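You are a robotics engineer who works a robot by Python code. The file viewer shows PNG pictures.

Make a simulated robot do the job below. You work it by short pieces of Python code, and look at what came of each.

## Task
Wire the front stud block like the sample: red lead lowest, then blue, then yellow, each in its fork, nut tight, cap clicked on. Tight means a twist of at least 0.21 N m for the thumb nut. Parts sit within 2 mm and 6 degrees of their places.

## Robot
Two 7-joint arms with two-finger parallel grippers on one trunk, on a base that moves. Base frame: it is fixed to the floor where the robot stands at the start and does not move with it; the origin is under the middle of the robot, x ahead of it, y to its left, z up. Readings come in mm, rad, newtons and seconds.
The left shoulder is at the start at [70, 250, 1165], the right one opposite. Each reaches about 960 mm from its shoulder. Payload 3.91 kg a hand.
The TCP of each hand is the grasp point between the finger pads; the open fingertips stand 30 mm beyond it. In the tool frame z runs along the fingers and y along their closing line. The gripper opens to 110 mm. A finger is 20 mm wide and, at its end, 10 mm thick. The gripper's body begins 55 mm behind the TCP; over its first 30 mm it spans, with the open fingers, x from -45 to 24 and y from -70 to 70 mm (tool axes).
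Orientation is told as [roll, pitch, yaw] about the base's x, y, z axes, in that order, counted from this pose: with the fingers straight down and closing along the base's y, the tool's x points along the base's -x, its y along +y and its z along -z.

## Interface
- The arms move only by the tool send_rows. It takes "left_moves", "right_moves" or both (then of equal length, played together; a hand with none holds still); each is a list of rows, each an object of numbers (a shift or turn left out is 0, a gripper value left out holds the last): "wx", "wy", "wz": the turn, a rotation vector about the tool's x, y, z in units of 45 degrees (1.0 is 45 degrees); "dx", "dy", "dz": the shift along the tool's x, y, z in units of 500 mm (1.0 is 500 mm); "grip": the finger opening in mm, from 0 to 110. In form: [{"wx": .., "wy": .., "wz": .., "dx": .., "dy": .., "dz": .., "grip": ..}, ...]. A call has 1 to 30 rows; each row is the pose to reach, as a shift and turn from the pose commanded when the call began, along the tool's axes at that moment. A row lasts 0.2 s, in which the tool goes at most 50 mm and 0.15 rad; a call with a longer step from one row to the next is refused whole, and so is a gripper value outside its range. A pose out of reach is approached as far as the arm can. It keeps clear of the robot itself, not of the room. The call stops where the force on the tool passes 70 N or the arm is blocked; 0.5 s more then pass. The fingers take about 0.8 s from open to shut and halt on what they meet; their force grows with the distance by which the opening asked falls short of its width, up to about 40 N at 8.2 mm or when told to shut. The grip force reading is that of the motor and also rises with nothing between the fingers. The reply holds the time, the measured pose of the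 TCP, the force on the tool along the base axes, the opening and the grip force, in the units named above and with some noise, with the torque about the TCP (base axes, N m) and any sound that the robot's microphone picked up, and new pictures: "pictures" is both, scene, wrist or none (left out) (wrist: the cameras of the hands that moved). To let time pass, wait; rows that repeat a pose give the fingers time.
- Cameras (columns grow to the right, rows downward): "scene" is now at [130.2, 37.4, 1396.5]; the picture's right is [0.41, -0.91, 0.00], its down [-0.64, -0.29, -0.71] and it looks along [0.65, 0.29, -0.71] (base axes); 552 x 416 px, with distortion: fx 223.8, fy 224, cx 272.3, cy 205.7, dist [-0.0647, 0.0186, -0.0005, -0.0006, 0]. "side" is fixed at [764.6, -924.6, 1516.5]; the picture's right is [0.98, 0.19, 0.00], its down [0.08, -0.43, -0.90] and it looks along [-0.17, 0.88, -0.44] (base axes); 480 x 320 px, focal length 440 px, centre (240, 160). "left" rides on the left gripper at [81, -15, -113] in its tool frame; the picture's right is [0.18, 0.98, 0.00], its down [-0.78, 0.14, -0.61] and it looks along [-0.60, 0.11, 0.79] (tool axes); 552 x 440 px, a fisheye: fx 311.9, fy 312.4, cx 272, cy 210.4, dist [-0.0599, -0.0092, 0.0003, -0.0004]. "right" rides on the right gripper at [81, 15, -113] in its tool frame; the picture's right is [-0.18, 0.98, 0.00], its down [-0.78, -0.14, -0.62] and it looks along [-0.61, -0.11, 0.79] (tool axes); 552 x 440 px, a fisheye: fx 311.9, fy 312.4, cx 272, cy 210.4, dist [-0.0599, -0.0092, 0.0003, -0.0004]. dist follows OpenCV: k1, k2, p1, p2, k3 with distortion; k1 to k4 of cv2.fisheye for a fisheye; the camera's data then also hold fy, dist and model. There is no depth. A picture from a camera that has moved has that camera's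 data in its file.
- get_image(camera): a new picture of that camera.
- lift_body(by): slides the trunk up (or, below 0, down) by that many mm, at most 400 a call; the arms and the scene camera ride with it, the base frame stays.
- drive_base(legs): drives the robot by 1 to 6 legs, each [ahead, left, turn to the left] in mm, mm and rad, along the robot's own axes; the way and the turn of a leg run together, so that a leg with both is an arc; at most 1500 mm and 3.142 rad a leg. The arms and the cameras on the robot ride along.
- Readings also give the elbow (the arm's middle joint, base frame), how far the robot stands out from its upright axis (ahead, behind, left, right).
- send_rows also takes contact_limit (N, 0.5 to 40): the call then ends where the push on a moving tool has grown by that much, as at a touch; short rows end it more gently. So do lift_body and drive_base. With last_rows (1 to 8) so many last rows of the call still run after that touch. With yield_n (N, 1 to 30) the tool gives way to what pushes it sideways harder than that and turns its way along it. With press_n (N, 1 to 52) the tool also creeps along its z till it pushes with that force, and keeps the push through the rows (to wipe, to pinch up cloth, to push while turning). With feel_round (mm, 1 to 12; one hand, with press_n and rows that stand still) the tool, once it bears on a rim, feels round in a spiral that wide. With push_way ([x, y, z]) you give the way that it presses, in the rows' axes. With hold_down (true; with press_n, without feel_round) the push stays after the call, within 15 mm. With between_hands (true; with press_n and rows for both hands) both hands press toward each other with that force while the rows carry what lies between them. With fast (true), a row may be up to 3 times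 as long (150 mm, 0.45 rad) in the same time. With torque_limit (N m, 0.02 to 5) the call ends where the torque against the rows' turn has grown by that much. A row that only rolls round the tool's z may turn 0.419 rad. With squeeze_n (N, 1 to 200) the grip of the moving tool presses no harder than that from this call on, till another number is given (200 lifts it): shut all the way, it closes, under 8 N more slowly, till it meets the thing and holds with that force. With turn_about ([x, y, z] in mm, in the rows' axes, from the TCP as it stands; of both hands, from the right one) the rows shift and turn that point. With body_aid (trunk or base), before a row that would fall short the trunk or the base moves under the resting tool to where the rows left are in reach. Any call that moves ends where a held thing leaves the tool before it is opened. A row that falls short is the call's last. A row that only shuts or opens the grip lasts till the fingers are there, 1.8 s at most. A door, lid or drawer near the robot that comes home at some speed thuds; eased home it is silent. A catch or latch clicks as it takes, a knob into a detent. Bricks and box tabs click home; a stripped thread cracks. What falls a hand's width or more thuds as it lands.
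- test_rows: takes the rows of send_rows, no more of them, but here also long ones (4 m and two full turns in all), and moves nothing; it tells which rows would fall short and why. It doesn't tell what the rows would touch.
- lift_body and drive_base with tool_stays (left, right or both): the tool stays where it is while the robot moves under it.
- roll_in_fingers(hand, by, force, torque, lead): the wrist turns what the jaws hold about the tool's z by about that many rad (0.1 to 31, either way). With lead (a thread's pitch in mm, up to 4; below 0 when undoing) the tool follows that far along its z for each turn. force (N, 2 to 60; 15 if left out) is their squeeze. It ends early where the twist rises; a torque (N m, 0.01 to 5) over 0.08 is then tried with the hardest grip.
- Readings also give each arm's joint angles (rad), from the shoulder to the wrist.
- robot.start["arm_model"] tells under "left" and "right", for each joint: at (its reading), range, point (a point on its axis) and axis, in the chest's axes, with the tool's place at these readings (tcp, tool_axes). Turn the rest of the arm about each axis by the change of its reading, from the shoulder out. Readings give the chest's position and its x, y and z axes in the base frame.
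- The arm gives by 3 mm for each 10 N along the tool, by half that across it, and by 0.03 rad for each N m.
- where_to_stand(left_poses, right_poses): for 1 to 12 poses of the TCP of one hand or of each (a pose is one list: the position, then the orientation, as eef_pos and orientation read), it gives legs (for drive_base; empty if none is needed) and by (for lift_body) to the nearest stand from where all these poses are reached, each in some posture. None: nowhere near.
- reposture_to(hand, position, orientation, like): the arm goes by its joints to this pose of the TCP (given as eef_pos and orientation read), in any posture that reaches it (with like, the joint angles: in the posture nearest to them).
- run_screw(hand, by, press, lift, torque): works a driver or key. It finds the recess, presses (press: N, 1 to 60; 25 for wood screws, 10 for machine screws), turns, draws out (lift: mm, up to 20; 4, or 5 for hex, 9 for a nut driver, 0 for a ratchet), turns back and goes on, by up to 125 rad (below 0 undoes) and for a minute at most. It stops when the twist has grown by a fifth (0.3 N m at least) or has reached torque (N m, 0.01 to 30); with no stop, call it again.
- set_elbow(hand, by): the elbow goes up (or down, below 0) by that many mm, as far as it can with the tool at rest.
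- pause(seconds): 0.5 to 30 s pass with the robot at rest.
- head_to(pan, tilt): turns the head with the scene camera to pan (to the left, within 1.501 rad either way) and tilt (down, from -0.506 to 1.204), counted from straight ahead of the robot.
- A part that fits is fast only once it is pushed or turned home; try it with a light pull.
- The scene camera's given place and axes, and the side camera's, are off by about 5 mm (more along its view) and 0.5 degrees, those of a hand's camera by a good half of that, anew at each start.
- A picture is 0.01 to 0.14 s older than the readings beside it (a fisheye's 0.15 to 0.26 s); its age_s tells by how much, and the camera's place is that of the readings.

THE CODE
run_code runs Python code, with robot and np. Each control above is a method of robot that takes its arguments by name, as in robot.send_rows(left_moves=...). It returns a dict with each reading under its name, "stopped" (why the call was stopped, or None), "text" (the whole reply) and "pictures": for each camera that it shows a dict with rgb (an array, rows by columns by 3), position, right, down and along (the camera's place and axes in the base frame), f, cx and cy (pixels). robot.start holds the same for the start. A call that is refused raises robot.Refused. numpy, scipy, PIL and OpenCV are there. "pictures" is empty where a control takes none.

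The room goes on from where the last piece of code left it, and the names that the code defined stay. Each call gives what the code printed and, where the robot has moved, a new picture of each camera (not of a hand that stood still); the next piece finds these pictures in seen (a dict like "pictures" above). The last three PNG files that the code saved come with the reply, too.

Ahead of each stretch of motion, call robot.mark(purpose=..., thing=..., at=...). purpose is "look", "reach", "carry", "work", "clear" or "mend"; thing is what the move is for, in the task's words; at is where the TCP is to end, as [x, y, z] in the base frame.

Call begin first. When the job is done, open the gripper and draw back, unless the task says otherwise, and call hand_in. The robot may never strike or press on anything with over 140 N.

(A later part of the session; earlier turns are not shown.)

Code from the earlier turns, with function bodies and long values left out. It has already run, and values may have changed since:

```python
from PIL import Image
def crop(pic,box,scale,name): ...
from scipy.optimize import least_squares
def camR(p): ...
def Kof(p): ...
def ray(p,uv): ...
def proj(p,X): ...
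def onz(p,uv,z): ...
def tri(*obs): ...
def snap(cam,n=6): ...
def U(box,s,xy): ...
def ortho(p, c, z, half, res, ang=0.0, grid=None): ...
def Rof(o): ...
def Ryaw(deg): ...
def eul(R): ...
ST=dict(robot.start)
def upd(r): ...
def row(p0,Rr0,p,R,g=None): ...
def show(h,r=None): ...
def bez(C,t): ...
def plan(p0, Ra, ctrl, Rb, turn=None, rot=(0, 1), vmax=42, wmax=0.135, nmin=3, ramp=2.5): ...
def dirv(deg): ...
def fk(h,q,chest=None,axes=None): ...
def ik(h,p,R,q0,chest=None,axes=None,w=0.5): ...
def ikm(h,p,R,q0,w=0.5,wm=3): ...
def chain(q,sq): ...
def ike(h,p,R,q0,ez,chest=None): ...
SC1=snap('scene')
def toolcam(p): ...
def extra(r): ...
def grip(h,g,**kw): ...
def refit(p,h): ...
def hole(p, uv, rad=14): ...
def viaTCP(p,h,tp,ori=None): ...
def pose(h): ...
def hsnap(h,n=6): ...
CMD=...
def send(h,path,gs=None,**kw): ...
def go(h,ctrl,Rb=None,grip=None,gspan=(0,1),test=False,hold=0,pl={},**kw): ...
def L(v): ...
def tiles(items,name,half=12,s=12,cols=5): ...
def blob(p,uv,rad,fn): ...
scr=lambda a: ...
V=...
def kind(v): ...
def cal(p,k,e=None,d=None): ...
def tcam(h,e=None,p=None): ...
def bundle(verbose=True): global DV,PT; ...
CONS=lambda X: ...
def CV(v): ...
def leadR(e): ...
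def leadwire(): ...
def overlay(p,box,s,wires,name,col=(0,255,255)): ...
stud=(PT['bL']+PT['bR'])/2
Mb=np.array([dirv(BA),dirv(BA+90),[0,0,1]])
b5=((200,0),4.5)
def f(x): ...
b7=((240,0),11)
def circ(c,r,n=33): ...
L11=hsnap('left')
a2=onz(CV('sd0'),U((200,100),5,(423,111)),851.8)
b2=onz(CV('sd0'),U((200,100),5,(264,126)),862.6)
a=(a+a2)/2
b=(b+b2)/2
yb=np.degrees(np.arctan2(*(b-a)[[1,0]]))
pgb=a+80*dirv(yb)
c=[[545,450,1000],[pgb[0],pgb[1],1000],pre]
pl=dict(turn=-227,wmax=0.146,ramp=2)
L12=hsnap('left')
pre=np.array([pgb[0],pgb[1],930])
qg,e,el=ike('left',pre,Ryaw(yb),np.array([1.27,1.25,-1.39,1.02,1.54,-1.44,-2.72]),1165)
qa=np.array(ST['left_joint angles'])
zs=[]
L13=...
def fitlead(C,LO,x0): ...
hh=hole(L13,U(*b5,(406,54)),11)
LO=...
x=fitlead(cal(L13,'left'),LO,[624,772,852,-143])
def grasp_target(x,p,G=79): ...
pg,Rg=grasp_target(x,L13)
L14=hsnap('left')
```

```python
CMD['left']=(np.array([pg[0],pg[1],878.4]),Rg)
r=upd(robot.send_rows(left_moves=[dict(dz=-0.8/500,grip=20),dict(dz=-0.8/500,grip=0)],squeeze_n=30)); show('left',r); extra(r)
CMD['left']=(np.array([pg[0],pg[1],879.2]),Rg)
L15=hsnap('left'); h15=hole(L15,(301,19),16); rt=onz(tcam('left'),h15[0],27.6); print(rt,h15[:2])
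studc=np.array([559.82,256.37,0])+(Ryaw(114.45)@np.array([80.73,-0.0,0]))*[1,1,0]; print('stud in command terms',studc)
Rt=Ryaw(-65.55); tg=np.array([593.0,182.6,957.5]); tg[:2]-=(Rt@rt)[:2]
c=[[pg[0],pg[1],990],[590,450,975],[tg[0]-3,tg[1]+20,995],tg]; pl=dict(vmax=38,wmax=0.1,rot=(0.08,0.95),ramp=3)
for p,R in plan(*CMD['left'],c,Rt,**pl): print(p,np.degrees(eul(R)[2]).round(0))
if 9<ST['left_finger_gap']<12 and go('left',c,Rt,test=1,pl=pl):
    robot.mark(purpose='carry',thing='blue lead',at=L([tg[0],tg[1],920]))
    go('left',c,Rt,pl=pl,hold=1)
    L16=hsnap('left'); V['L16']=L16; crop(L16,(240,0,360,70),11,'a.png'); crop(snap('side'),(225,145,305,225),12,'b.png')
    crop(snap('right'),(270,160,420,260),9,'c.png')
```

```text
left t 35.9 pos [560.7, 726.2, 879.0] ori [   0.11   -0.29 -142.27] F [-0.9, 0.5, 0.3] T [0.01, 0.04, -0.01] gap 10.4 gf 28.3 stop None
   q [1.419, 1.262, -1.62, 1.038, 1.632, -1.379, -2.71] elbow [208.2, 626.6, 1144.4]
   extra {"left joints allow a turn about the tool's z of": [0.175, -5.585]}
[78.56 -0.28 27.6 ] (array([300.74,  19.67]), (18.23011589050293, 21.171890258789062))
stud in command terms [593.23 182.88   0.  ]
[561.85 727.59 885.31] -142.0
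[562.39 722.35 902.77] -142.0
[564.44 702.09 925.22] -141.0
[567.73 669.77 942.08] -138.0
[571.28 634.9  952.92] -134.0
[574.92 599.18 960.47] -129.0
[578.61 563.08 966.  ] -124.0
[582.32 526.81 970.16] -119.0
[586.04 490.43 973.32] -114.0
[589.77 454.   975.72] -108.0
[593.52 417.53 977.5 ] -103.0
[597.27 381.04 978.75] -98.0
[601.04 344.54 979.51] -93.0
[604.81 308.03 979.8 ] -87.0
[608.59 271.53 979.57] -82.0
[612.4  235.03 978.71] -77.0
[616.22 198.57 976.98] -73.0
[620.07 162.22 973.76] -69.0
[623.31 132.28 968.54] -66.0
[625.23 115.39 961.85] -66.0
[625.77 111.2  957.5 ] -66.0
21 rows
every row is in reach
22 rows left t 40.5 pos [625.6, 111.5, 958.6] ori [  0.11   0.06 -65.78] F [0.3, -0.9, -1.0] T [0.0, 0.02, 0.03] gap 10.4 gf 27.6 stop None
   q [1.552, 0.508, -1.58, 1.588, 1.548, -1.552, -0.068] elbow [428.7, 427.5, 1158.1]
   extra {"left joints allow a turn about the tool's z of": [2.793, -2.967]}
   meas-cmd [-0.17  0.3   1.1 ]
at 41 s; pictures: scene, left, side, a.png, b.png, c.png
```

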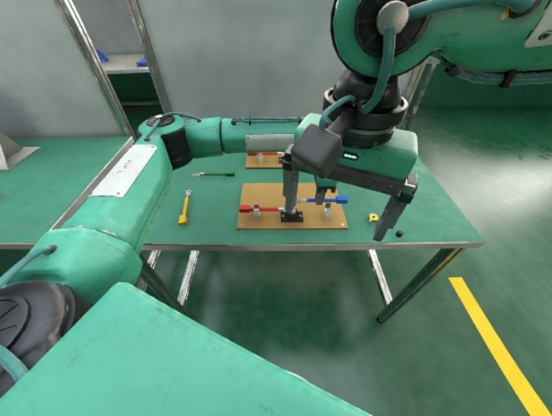

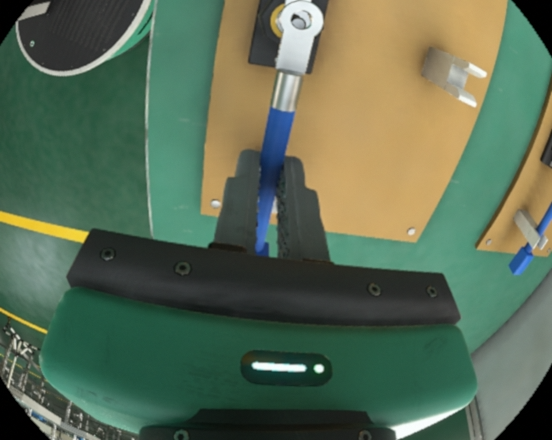

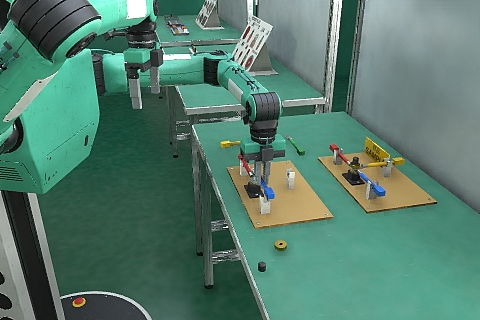

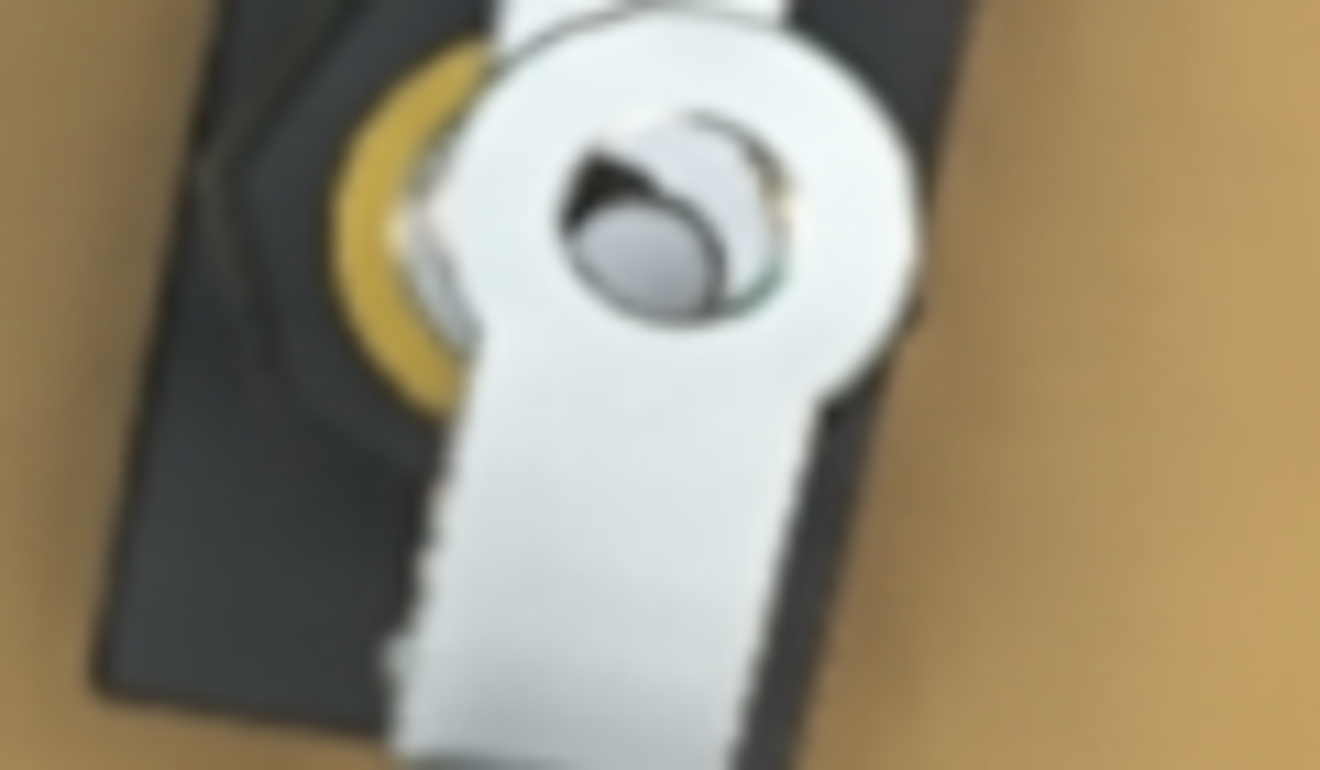

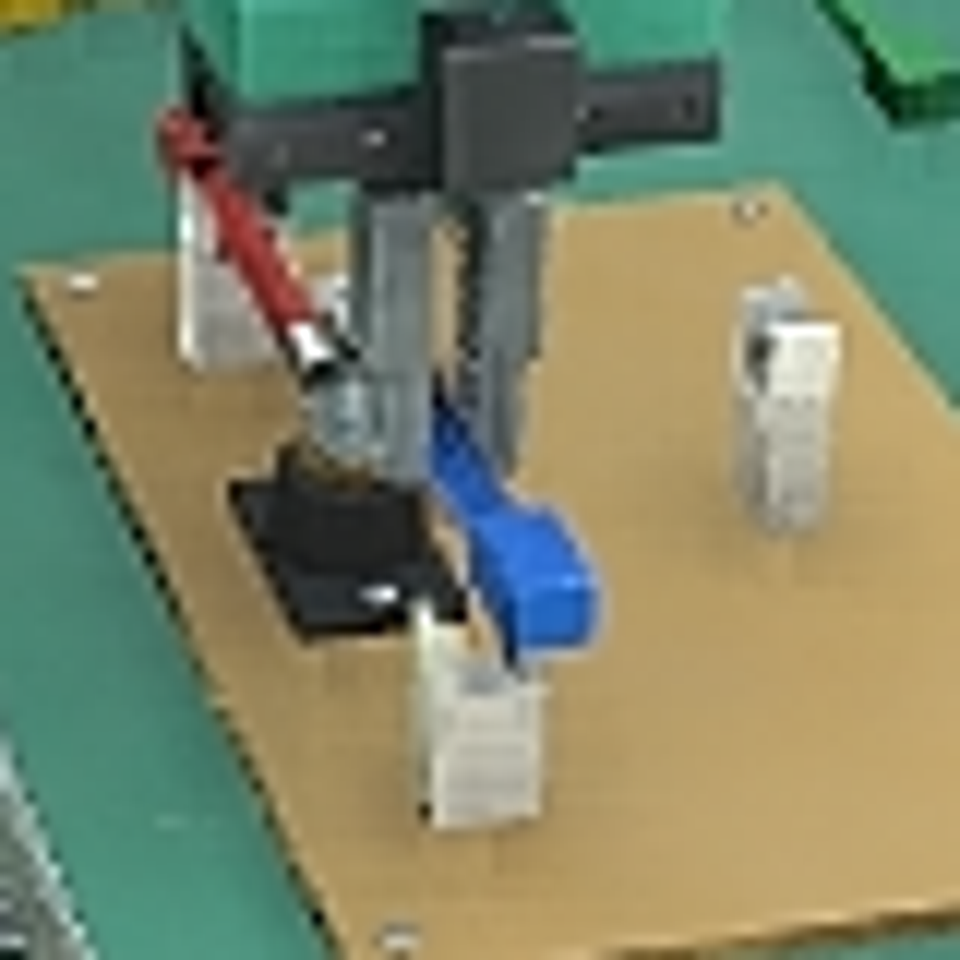

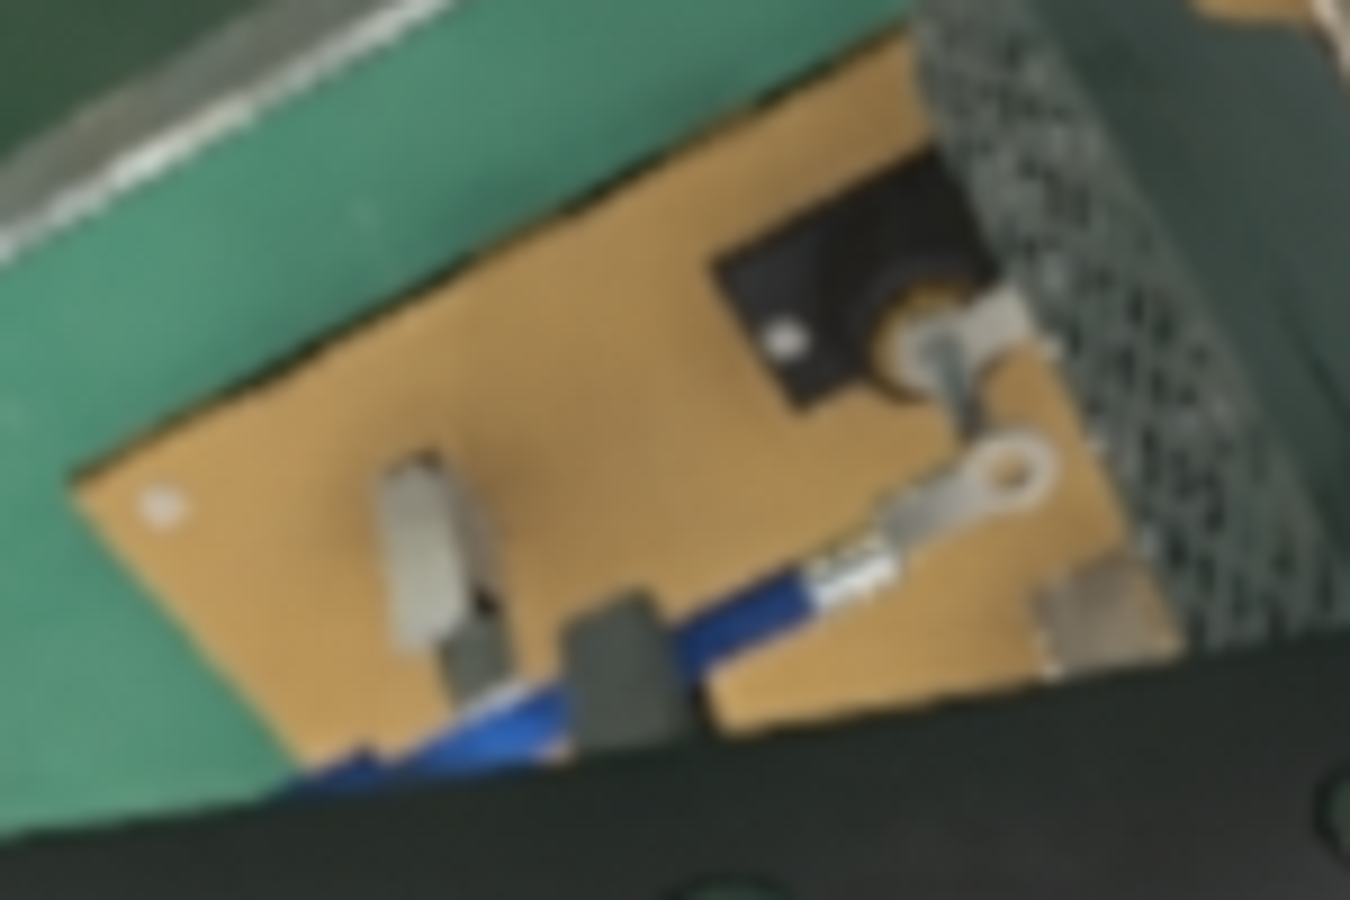

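```python
C=cal(L16,'left')
rw=onz(C,U(*b7,(680,219)),L16['tp'][2]-27.6); sw=onz(C,U(*b7,(641,267)),922.5); d=(sw-rw)*[1,1,0]; print(d,sw)
for xy in [(428,826),(540,818)]: print('fork foot',Mb@(onz(CV('sd0'),U((225,145),12,xy),856)-stud*[1,1,0]))
for xy in [(395,655),(443,635),(470,712),(527,688)]: print('prong',Mb@(onz(CV('R0'),U((270,160),9,xy),910.5)-stud*[1,1,0]))
overlay(C,(240,0,360,70),11,[circ(rw,4.4),circ(sw,3.4),circ([sw[0],sw[1],887],13)],'b.png')
p0,Ra=CMD['left']; p1=p0+d
r=send('left',[(p1+[0,0,-1],Ra),(p1+[0,0,-2],Ra),(p1+[0,0,-2.5],Ra)],contact_limit=2.5)
L17=hsnap('left'); V['L17']=L17; crop(L17,(240,0,360,70),11,'a.png')
```

```text
[ 0.83 -2.56 -0.  ] [594.4  180.89 922.5 ]
fork foot [-117.03   13.61  856.  ]
fork foot [-119.78  -12.07  856.  ]
prong [-121.5    10.39  910.5 ]
prong [-111.17    9.42  910.5 ]
prong [-116.76  -11.86  910.5 ]
prong [-104.2  -12.9  910.5]
3 rows left t 41.3 pos [626.5, 108.2, 956.7] ori [  0.11   0.06 -65.78] F [-0.4, 0.0, -1.3] T [-0.01, 0.01, 0.02] gap 10.4 gf 27.6 stop None
   q [1.548, 0.501, -1.58, 1.583, 1.545, -1.55, -0.066] elbow [430.6, 423.2, 1159.7]
   extra {"left joints allow a turn about the tool's z of": [2.793, -2.967]}
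   meas-cmd [-0.11 -0.44  1.7 ]
at 41 s; pictures: scene, side, b.png, a.png
```

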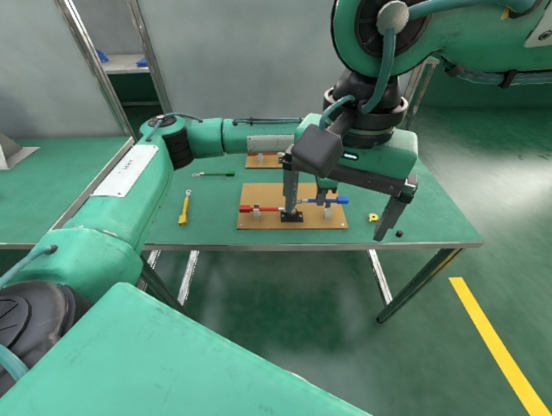

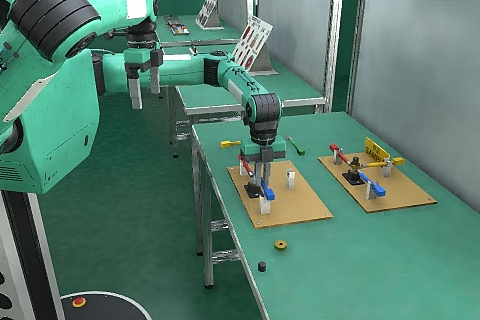

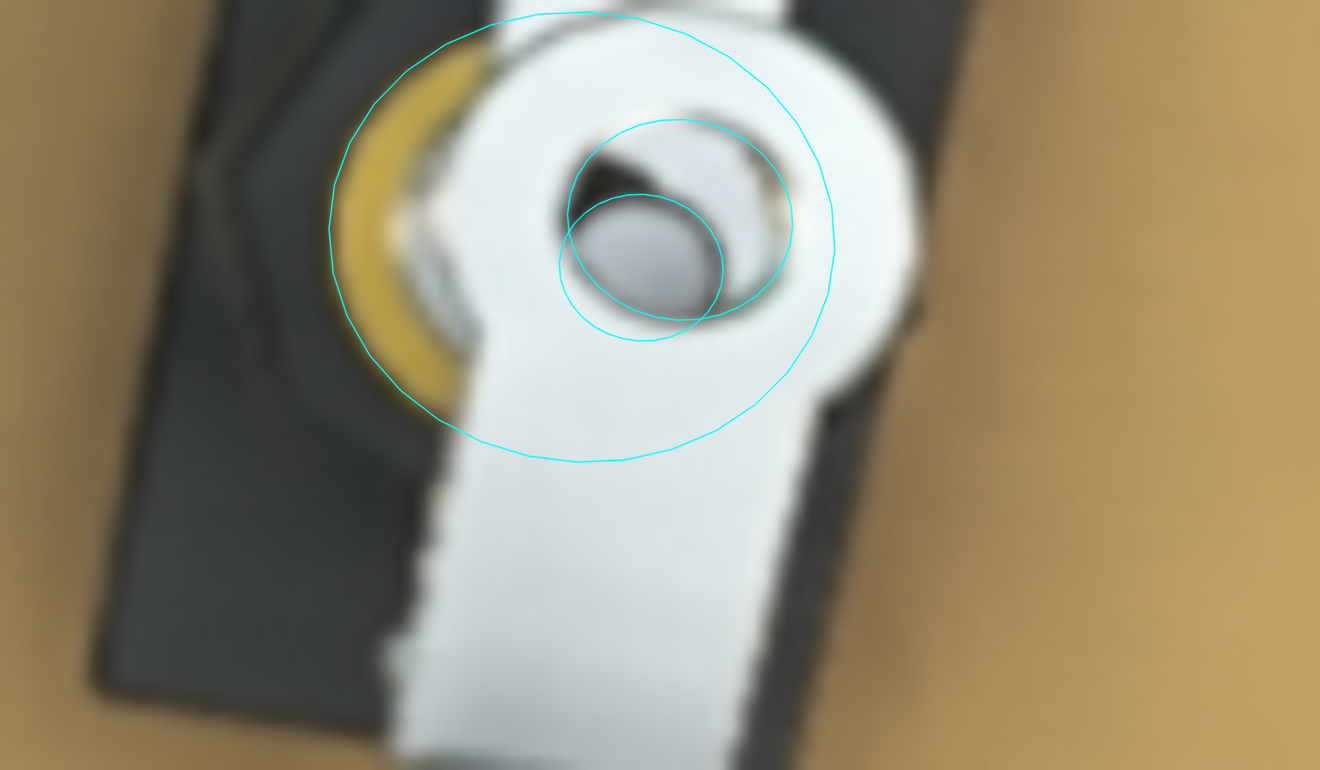

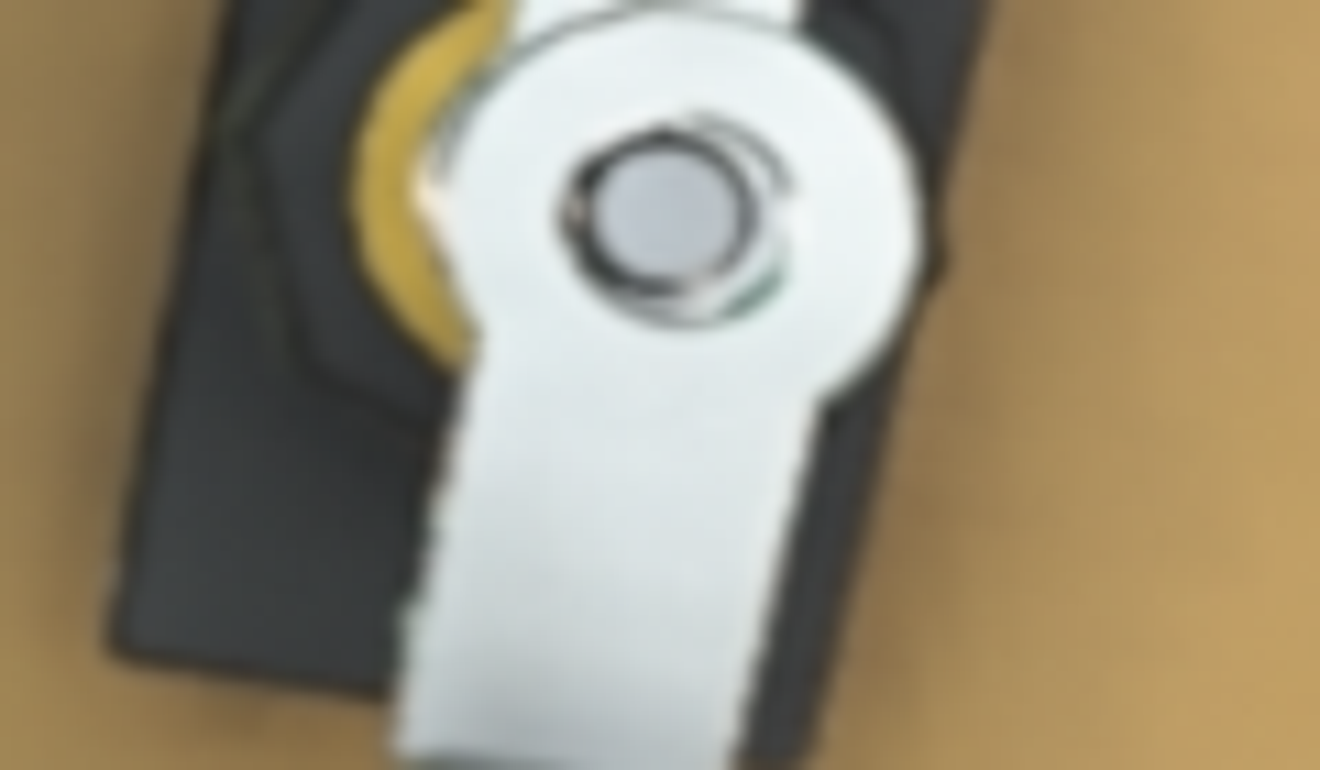

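```python
p1,Ra=CMD['left']
zs=[952.5,949,945,940,935,930,926,923.5,921.5,920,918.5,917,915.5]
r=send('left',[(np.array([p1[0],p1[1],z]),Ra) for z in zs],contact_limit=3)
CMD['left']=(np.array([p1[0],p1[1],pose('left')[0][2]-0.8]),Ra)
L18=hsnap('left'); V['L18']=L18; crop(L18,(220,0,380,200),6,'a.png')
crop(snap('side'),(225,145,305,225),12,'b.png'); crop(snap('right'),(270,160,420,260),9,'c.png')
```

```text
13 rows left t 44.0 pos [626.0, 108.9, 923.0] ori [  0.11  -0.06 -65.95] F [0.4, 0.0, 1.0] T [-0.03, -0.01, -0.01] gap 10.4 gf 27.6 stop stopped in row 11 (left hand): the force on the tool changed by as much as was asked; the commanded pose now lies on the row's line, as far along as the tool got
   q [1.499, 0.499, -1.595, 1.578, 1.501, -1.51, -0.07] elbow [432.7, 421.7, 1139.6]
   extra {"left joints allow a turn about the tool's z of": [2.793, -2.967], 'stopped in row 11 (left hand)': "the force on the tool changed by as much as was asked; the commanded pose now lies on the row's line, as far along as the tool got"}
   meas-cmd [0. 0. 0.]
at 44 s; pictures: scene, left, side, a.png, b.png, c.png
```

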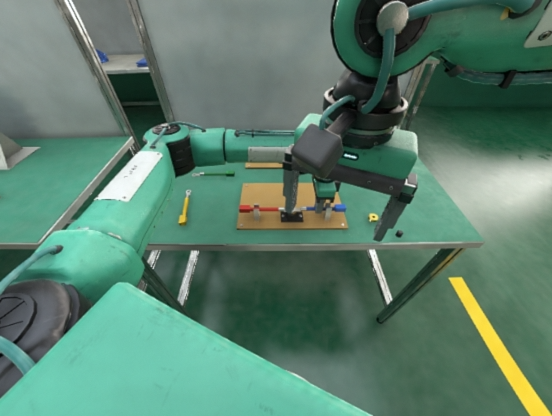

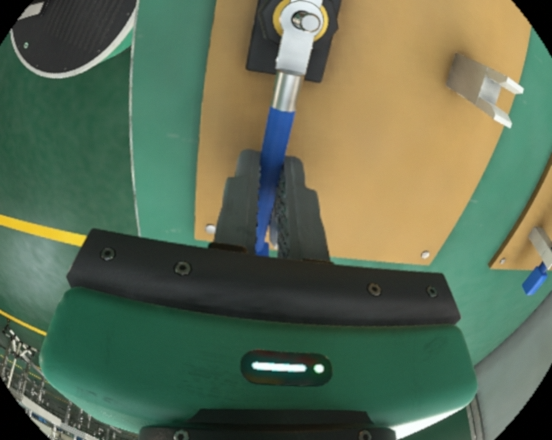

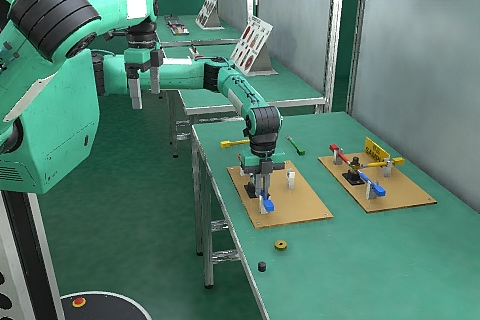

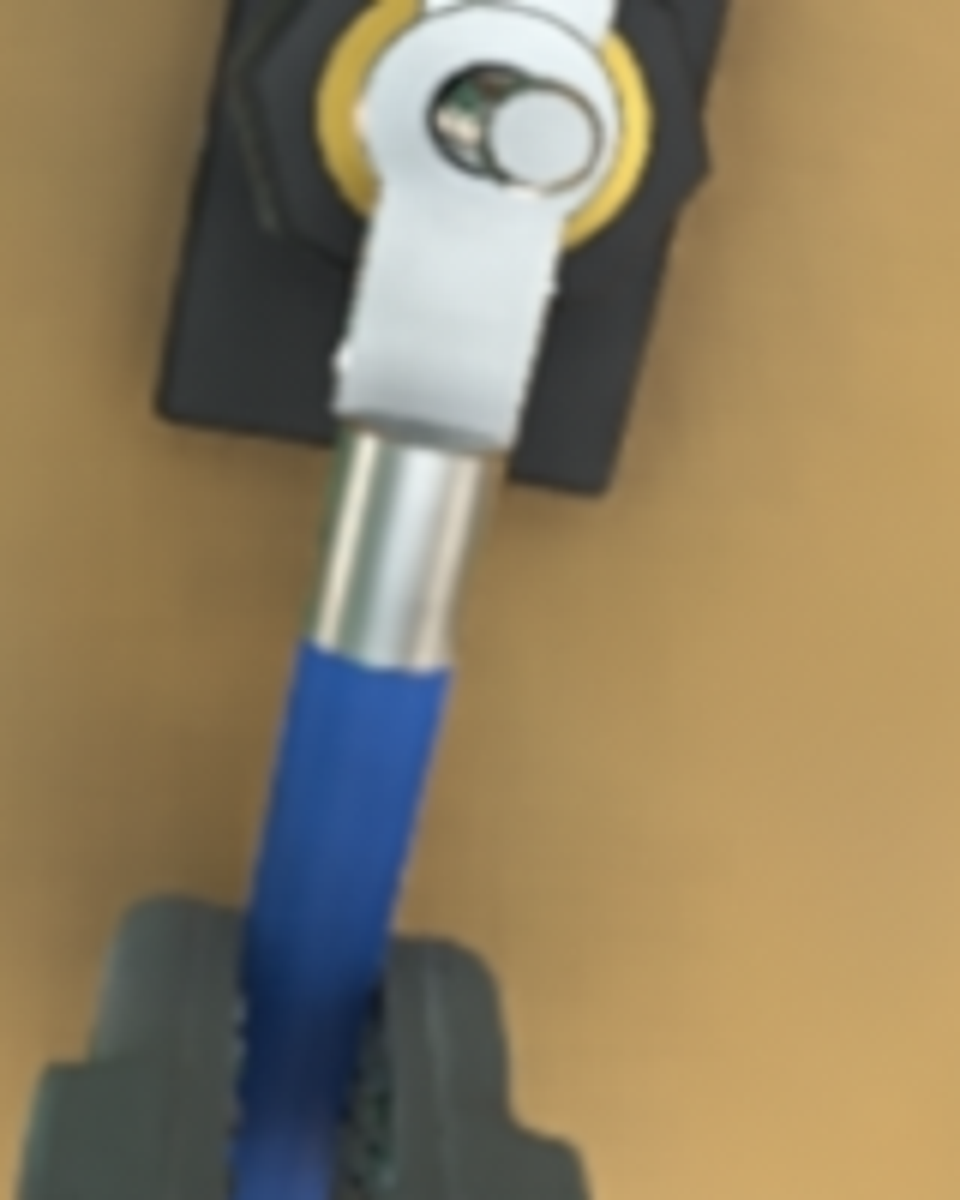

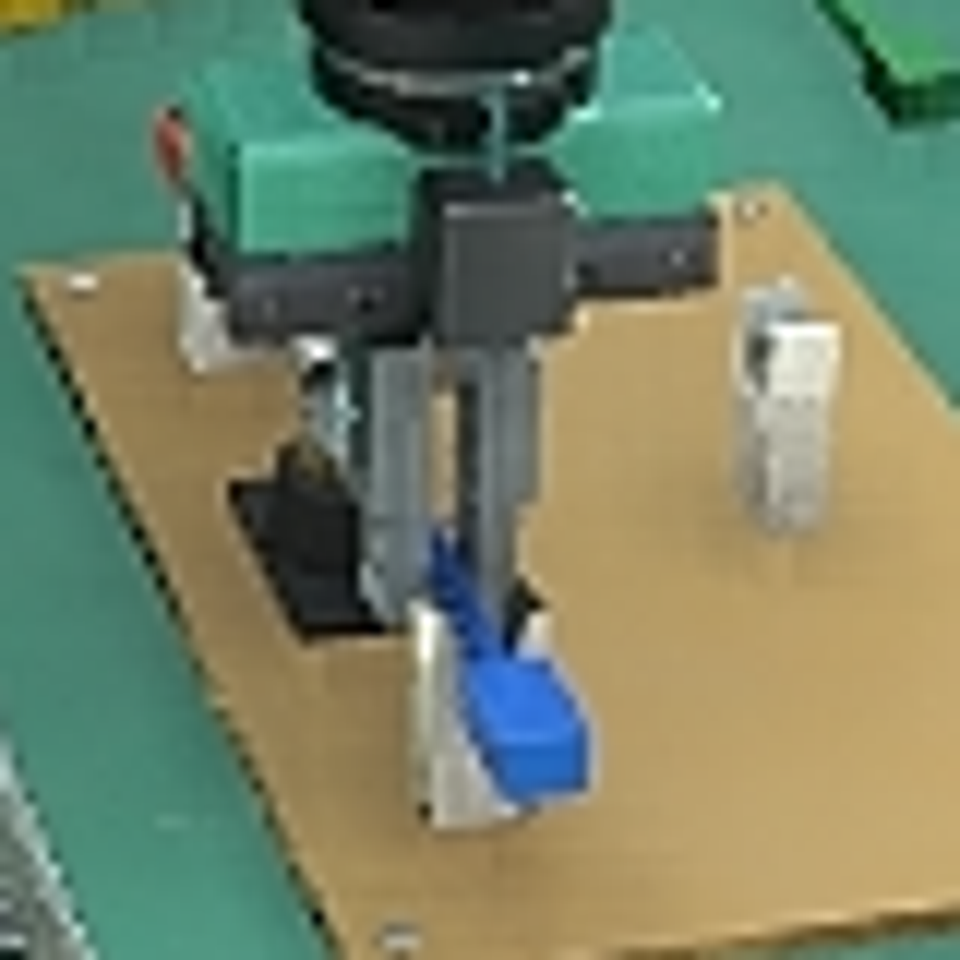

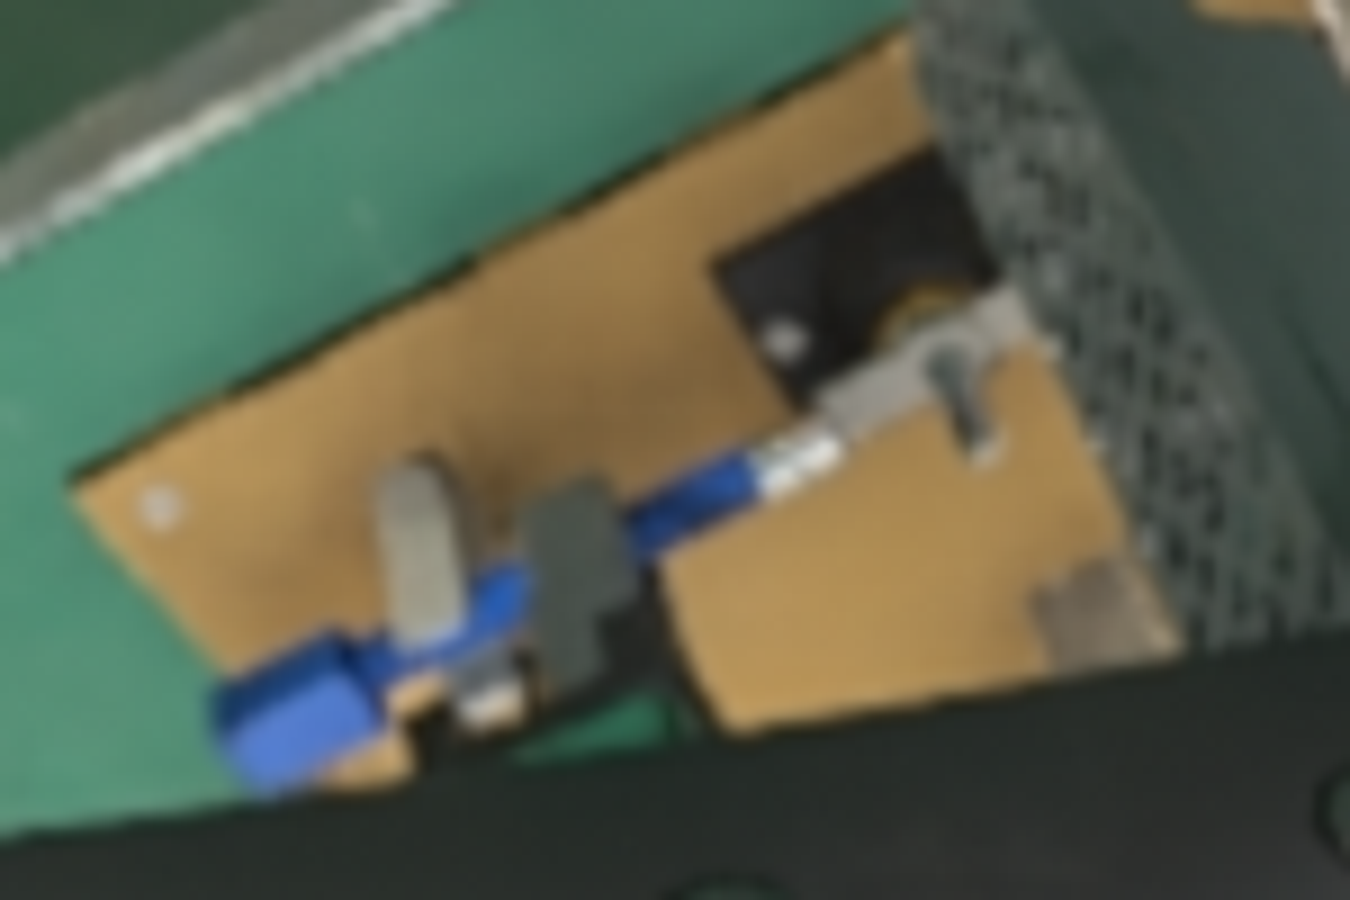

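```python
CMD['left']=(np.array([p1[0],p1[1],921.3]),Ra)
robot.mark(purpose='clear',thing='blue lead',at=[623,125,978])
grip('left',28)
go('left',[[p1[0],p1[1],960],[p1[0],p1[1]+2,974],[623,125,978]],Ryaw(-69),pl=dict(rot=(0.4,1),vmax=25,ramp=1.5))
L19=hsnap('left'); V['L19']=L19
yy=-146.4; pgy=PT['yelring']+79*dirv(yy)
pre=np.array([pgy[0],pgy[1],912]); c=[[570,320,985],[pgy[0]+5,pgy[1]-15,995],pre]; pl=dict(rot=(0,0.97),ramp=2.5)
for p,R in plan(*CMD['left'],c,Ryaw(yy),**pl): print(p,np.degrees(eul(R)[2]).round(0))
if go('left',c,Ryaw(yy),test=1,pl=pl):
    robot.mark(purpose='reach',thing='yellow lead',at=L([pgy[0],pgy[1],879]))
    go('left',c,Ryaw(yy),pl=pl)
    L20=hsnap('left'); V['L20']=L20
    Image.fromarray(ortho(cal(L20,'left'),L20['tp'],855,(50,100),0.2,np.degrees(eul(L20['tR'])[2])+180,10)).save('a.png')
    crop(L20,(200,0,380,270),4.5,'b.png')
crop(snap('side'),(220,130,410,230),7,'c.png')
```

```text
left t 44.6 pos [626.1, 108.9, 923.0] ori [  0.06  -0.06 -65.6 ] F [-1.3, -0.5, 0.6] T [-0.01, 0.0, -0.02] gap 28.5 gf 0.0 stop None
   q [1.497, 0.499, -1.595, 1.576, 1.503, -1.51, -0.065] elbow [432.7, 421.7, 1139.6]
   extra {'left_mean force': [0.02, 0.01, 0.28], 'right_mean force': [0.16, 0.55, 0.05], "left joints allow a turn about the tool's z of": [2.793, -2.967]}
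4 rows left t 45.7 pos [622.5, 124.1, 980.4] ori [ -0.06  -0.29 -68.81] F [-0.1, -0.2, -0.8] T [0.01, -0.01, -0.01] gap 28.5 gf 0.0 stop None
   q [1.562, 0.545, -1.539, 1.614, 1.56, -1.592, -0.129] elbow [425.4, 437.9, 1162.2]
   extra {"left joints allow a turn about the tool's z of": [2.793, -3.142]}
   meas-cmd [-0.5 -0.9  2.4]
[620.81 133.01 978.29] -69.0
[614.16 157.01 979.16] -70.0
[602.8  196.94 980.55] -72.0
[591.11 236.79 981.69] -77.0
[579.14 276.56 982.4 ] -83.0
[567.05 315.79 982.43] -90.0
[556.04 350.81 981.62] -98.0
[545.96 382.35 979.94] -106.0
[536.51 411.52 977.23] -113.0
[527.47 439.03 973.21] -121.0
[518.71 465.41 967.31] -129.0
[509.99 491.33 958.2 ] -136.0
[500.72 518.58 940.39] -144.0
[496.21 531.76 919.99] -146.0
[495.5  533.86 912.  ] -146.0
15 rows
every row is in reach
15 rows left t 49.1 pos [495.0, 535.6, 913.5] ori [  -0.11    0.   -146.51] F [0.3, 0.5, 0.0] T [0.02, 0.0, 0.0] gap 28.5 gf 0.1 stop None
   q [1.414, 1.436, -1.552, 1.796, 1.517, -1.442, -2.194] elbow [145.7, 645.2, 1157.1]
   extra {"left joints allow a turn about the tool's z of": [0.698, -5.061]}
   meas-cmd [-0.5   1.74  1.5 ]
at 49 s; pictures: scene, left, side, a.png, b.png, c.png
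```

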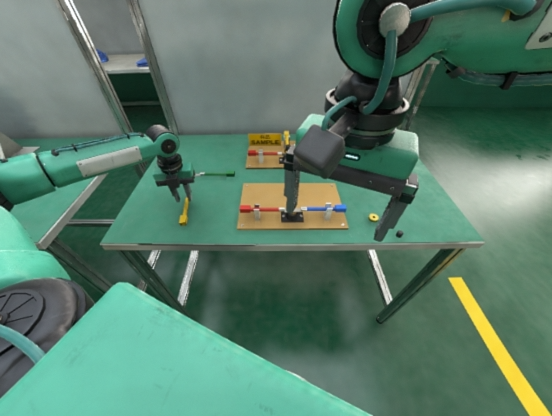

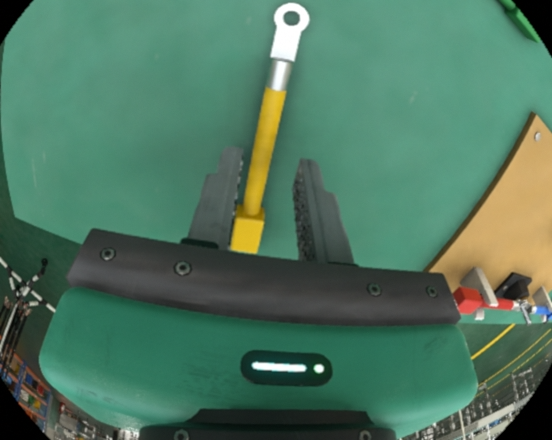

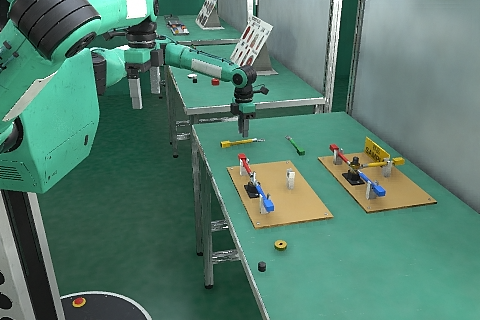

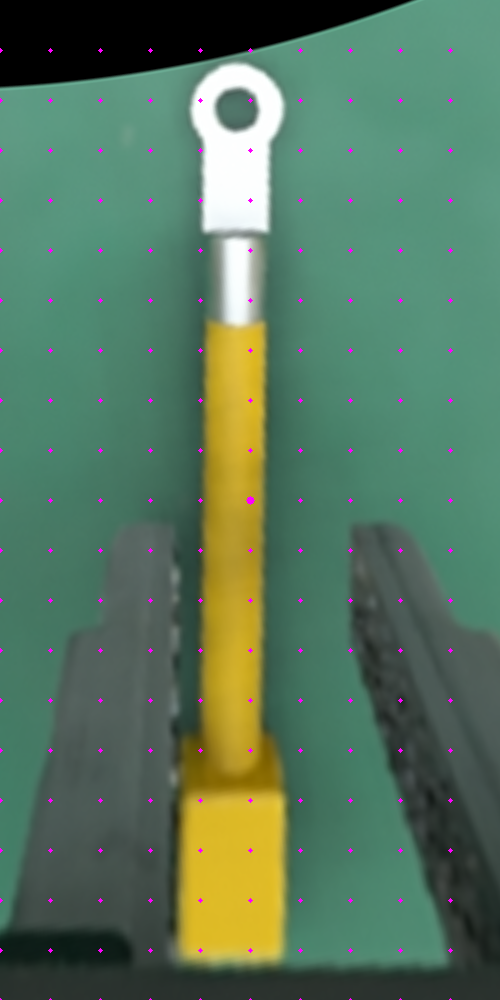

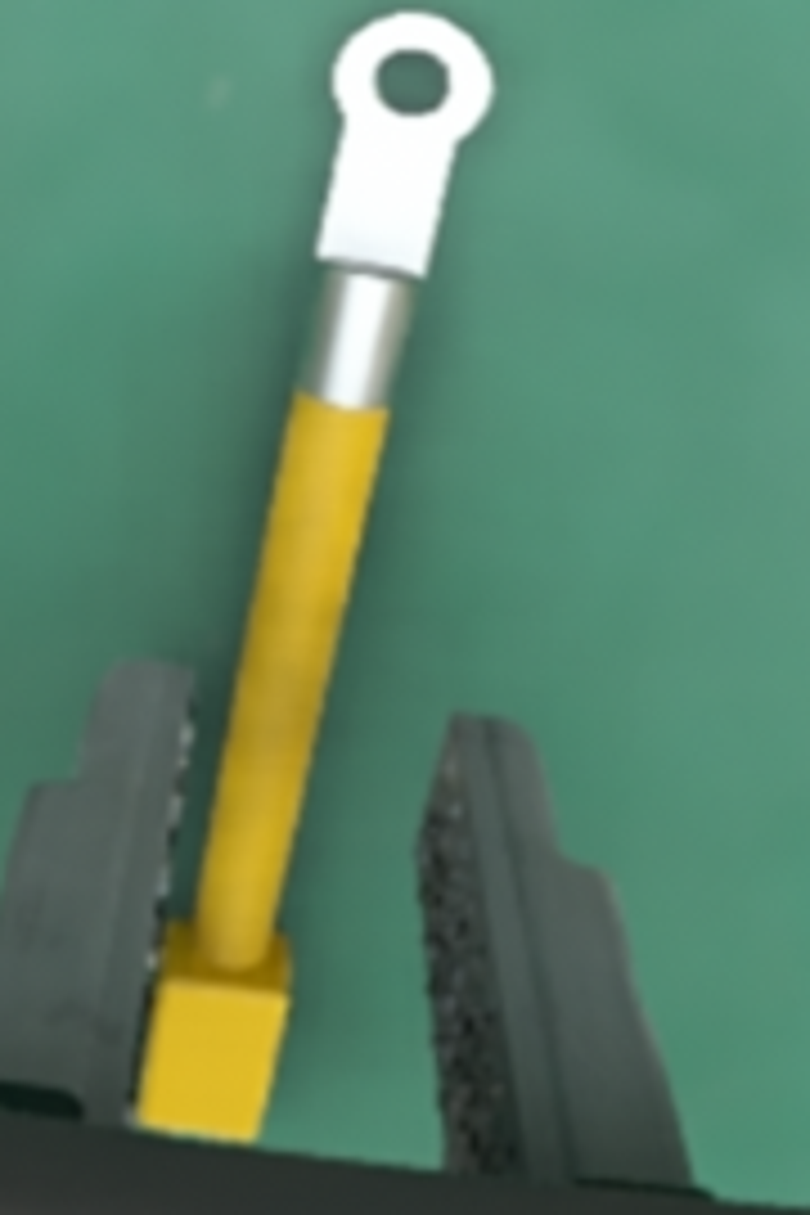

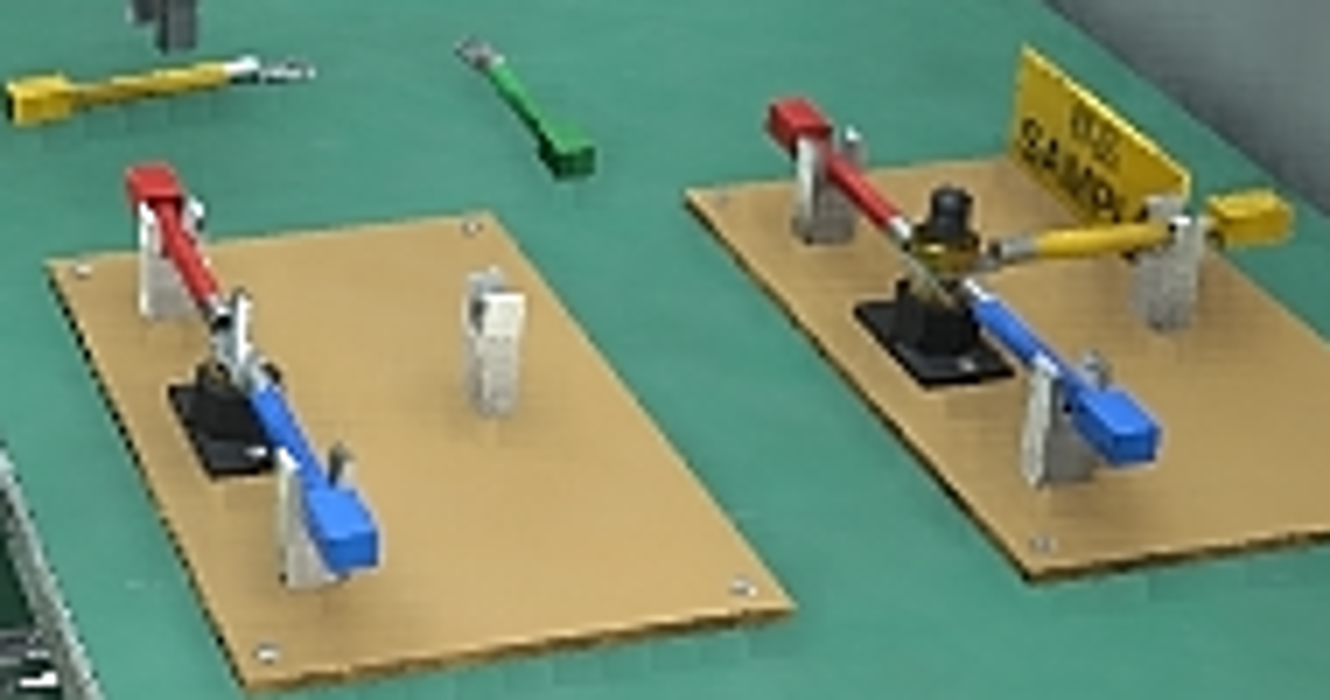

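```python
hh=hole(L20,U(*b5,(412,82)),11)
LO=[(hh[0],[0,0,0],2),(U(*b5,(316,256)),[25.2,-7,0],1),(U(*b5,(426,279)),[25.2,7,0],1),(U(*b5,(295,392)),[43,-6,4],1),(U(*b5,(388,408)),[43,6,4],1),(U(*b5,(158,982)),[133,-10,11],1),(U(*b5,(289,995)),[133,10,11],1)]
x=fitlead(cal(L20,'left'),LO,[561,577,852,-146])
pg,Rg=grasp_target(x,L20); pg=CMD['left'][0]+0.85*(pg-CMD['left'][0]); print(pg,np.degrees(eul(Rg)))
go('left',[[pg[0],pg[1],900],[pg[0],pg[1],885]],Rg,pl=dict(vmax=15,ramp=2))
r=send('left',[(np.array([pg[0],pg[1],z]),Rg) for z in (882.5,880.5,879,878,877,876)],contact_limit=2.5)
L21=hsnap('left'); V['L21']=L21
Image.fromarray(ortho(cal(L21,'left'),L21['tp'],L21['tp'][2]-23,(50,100),0.2,np.degrees(eul(L21['tR'])[2])+180,10)).save('a.png')
crop(L18,(440,40,540,140),10,'b.png'); crop(L12,(40,20,130,100),11,'c.png')
```

```text
lead [ 558.91  580.33  848.77 -147.3 ] 0.8764113006525065
[493.32 535.6  912.  ] [   0.      0.   -147.08]
4 rows left t 50.1 pos [493.2, 536.0, 886.9] ori [  -0.06   -0.06 -147.02] F [0.1, 0.1, 0.4] T [-0.04, 0.0, -0.01] gap 28.5 gf 0.1 stop None
   q [1.367, 1.433, -1.571, 1.787, 1.497, -1.381, -2.203] elbow [142.9, 644.3, 1152.9]
   extra {"left joints allow a turn about the tool's z of": [0.698, -5.061]}
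   meas-cmd [-0.12  0.4   1.9 ]
6 rows left t 51.9 pos [493.0, 535.7, 878.9] ori [   0.06   -0.06 -147.02] F [-0.5, -0.3, 1.0] T [-0.05, 0.0, -0.03] gap 28.5 gf 0.6 stop stopped in row 6 (left hand): the force on the tool changed by as much as was asked; the commanded pose now lies on the row's line, as far along as the tool got
   q [1.354, 1.429, -1.574, 1.784, 1.492, -1.363, -2.204] elbow [145.6, 642.6, 1151.1]
   extra {"left joints allow a turn about the tool's z of": [0.698, -5.061], 'stopped in row 6 (left hand)': "the force on the tool changed by as much as was asked; the commanded pose now lies on the row's line, as far along as the tool got"}
   meas-cmd [0. 0. 0.]
at 52 s; pictures: scene, left, side, a.png, b.png, c.png
```

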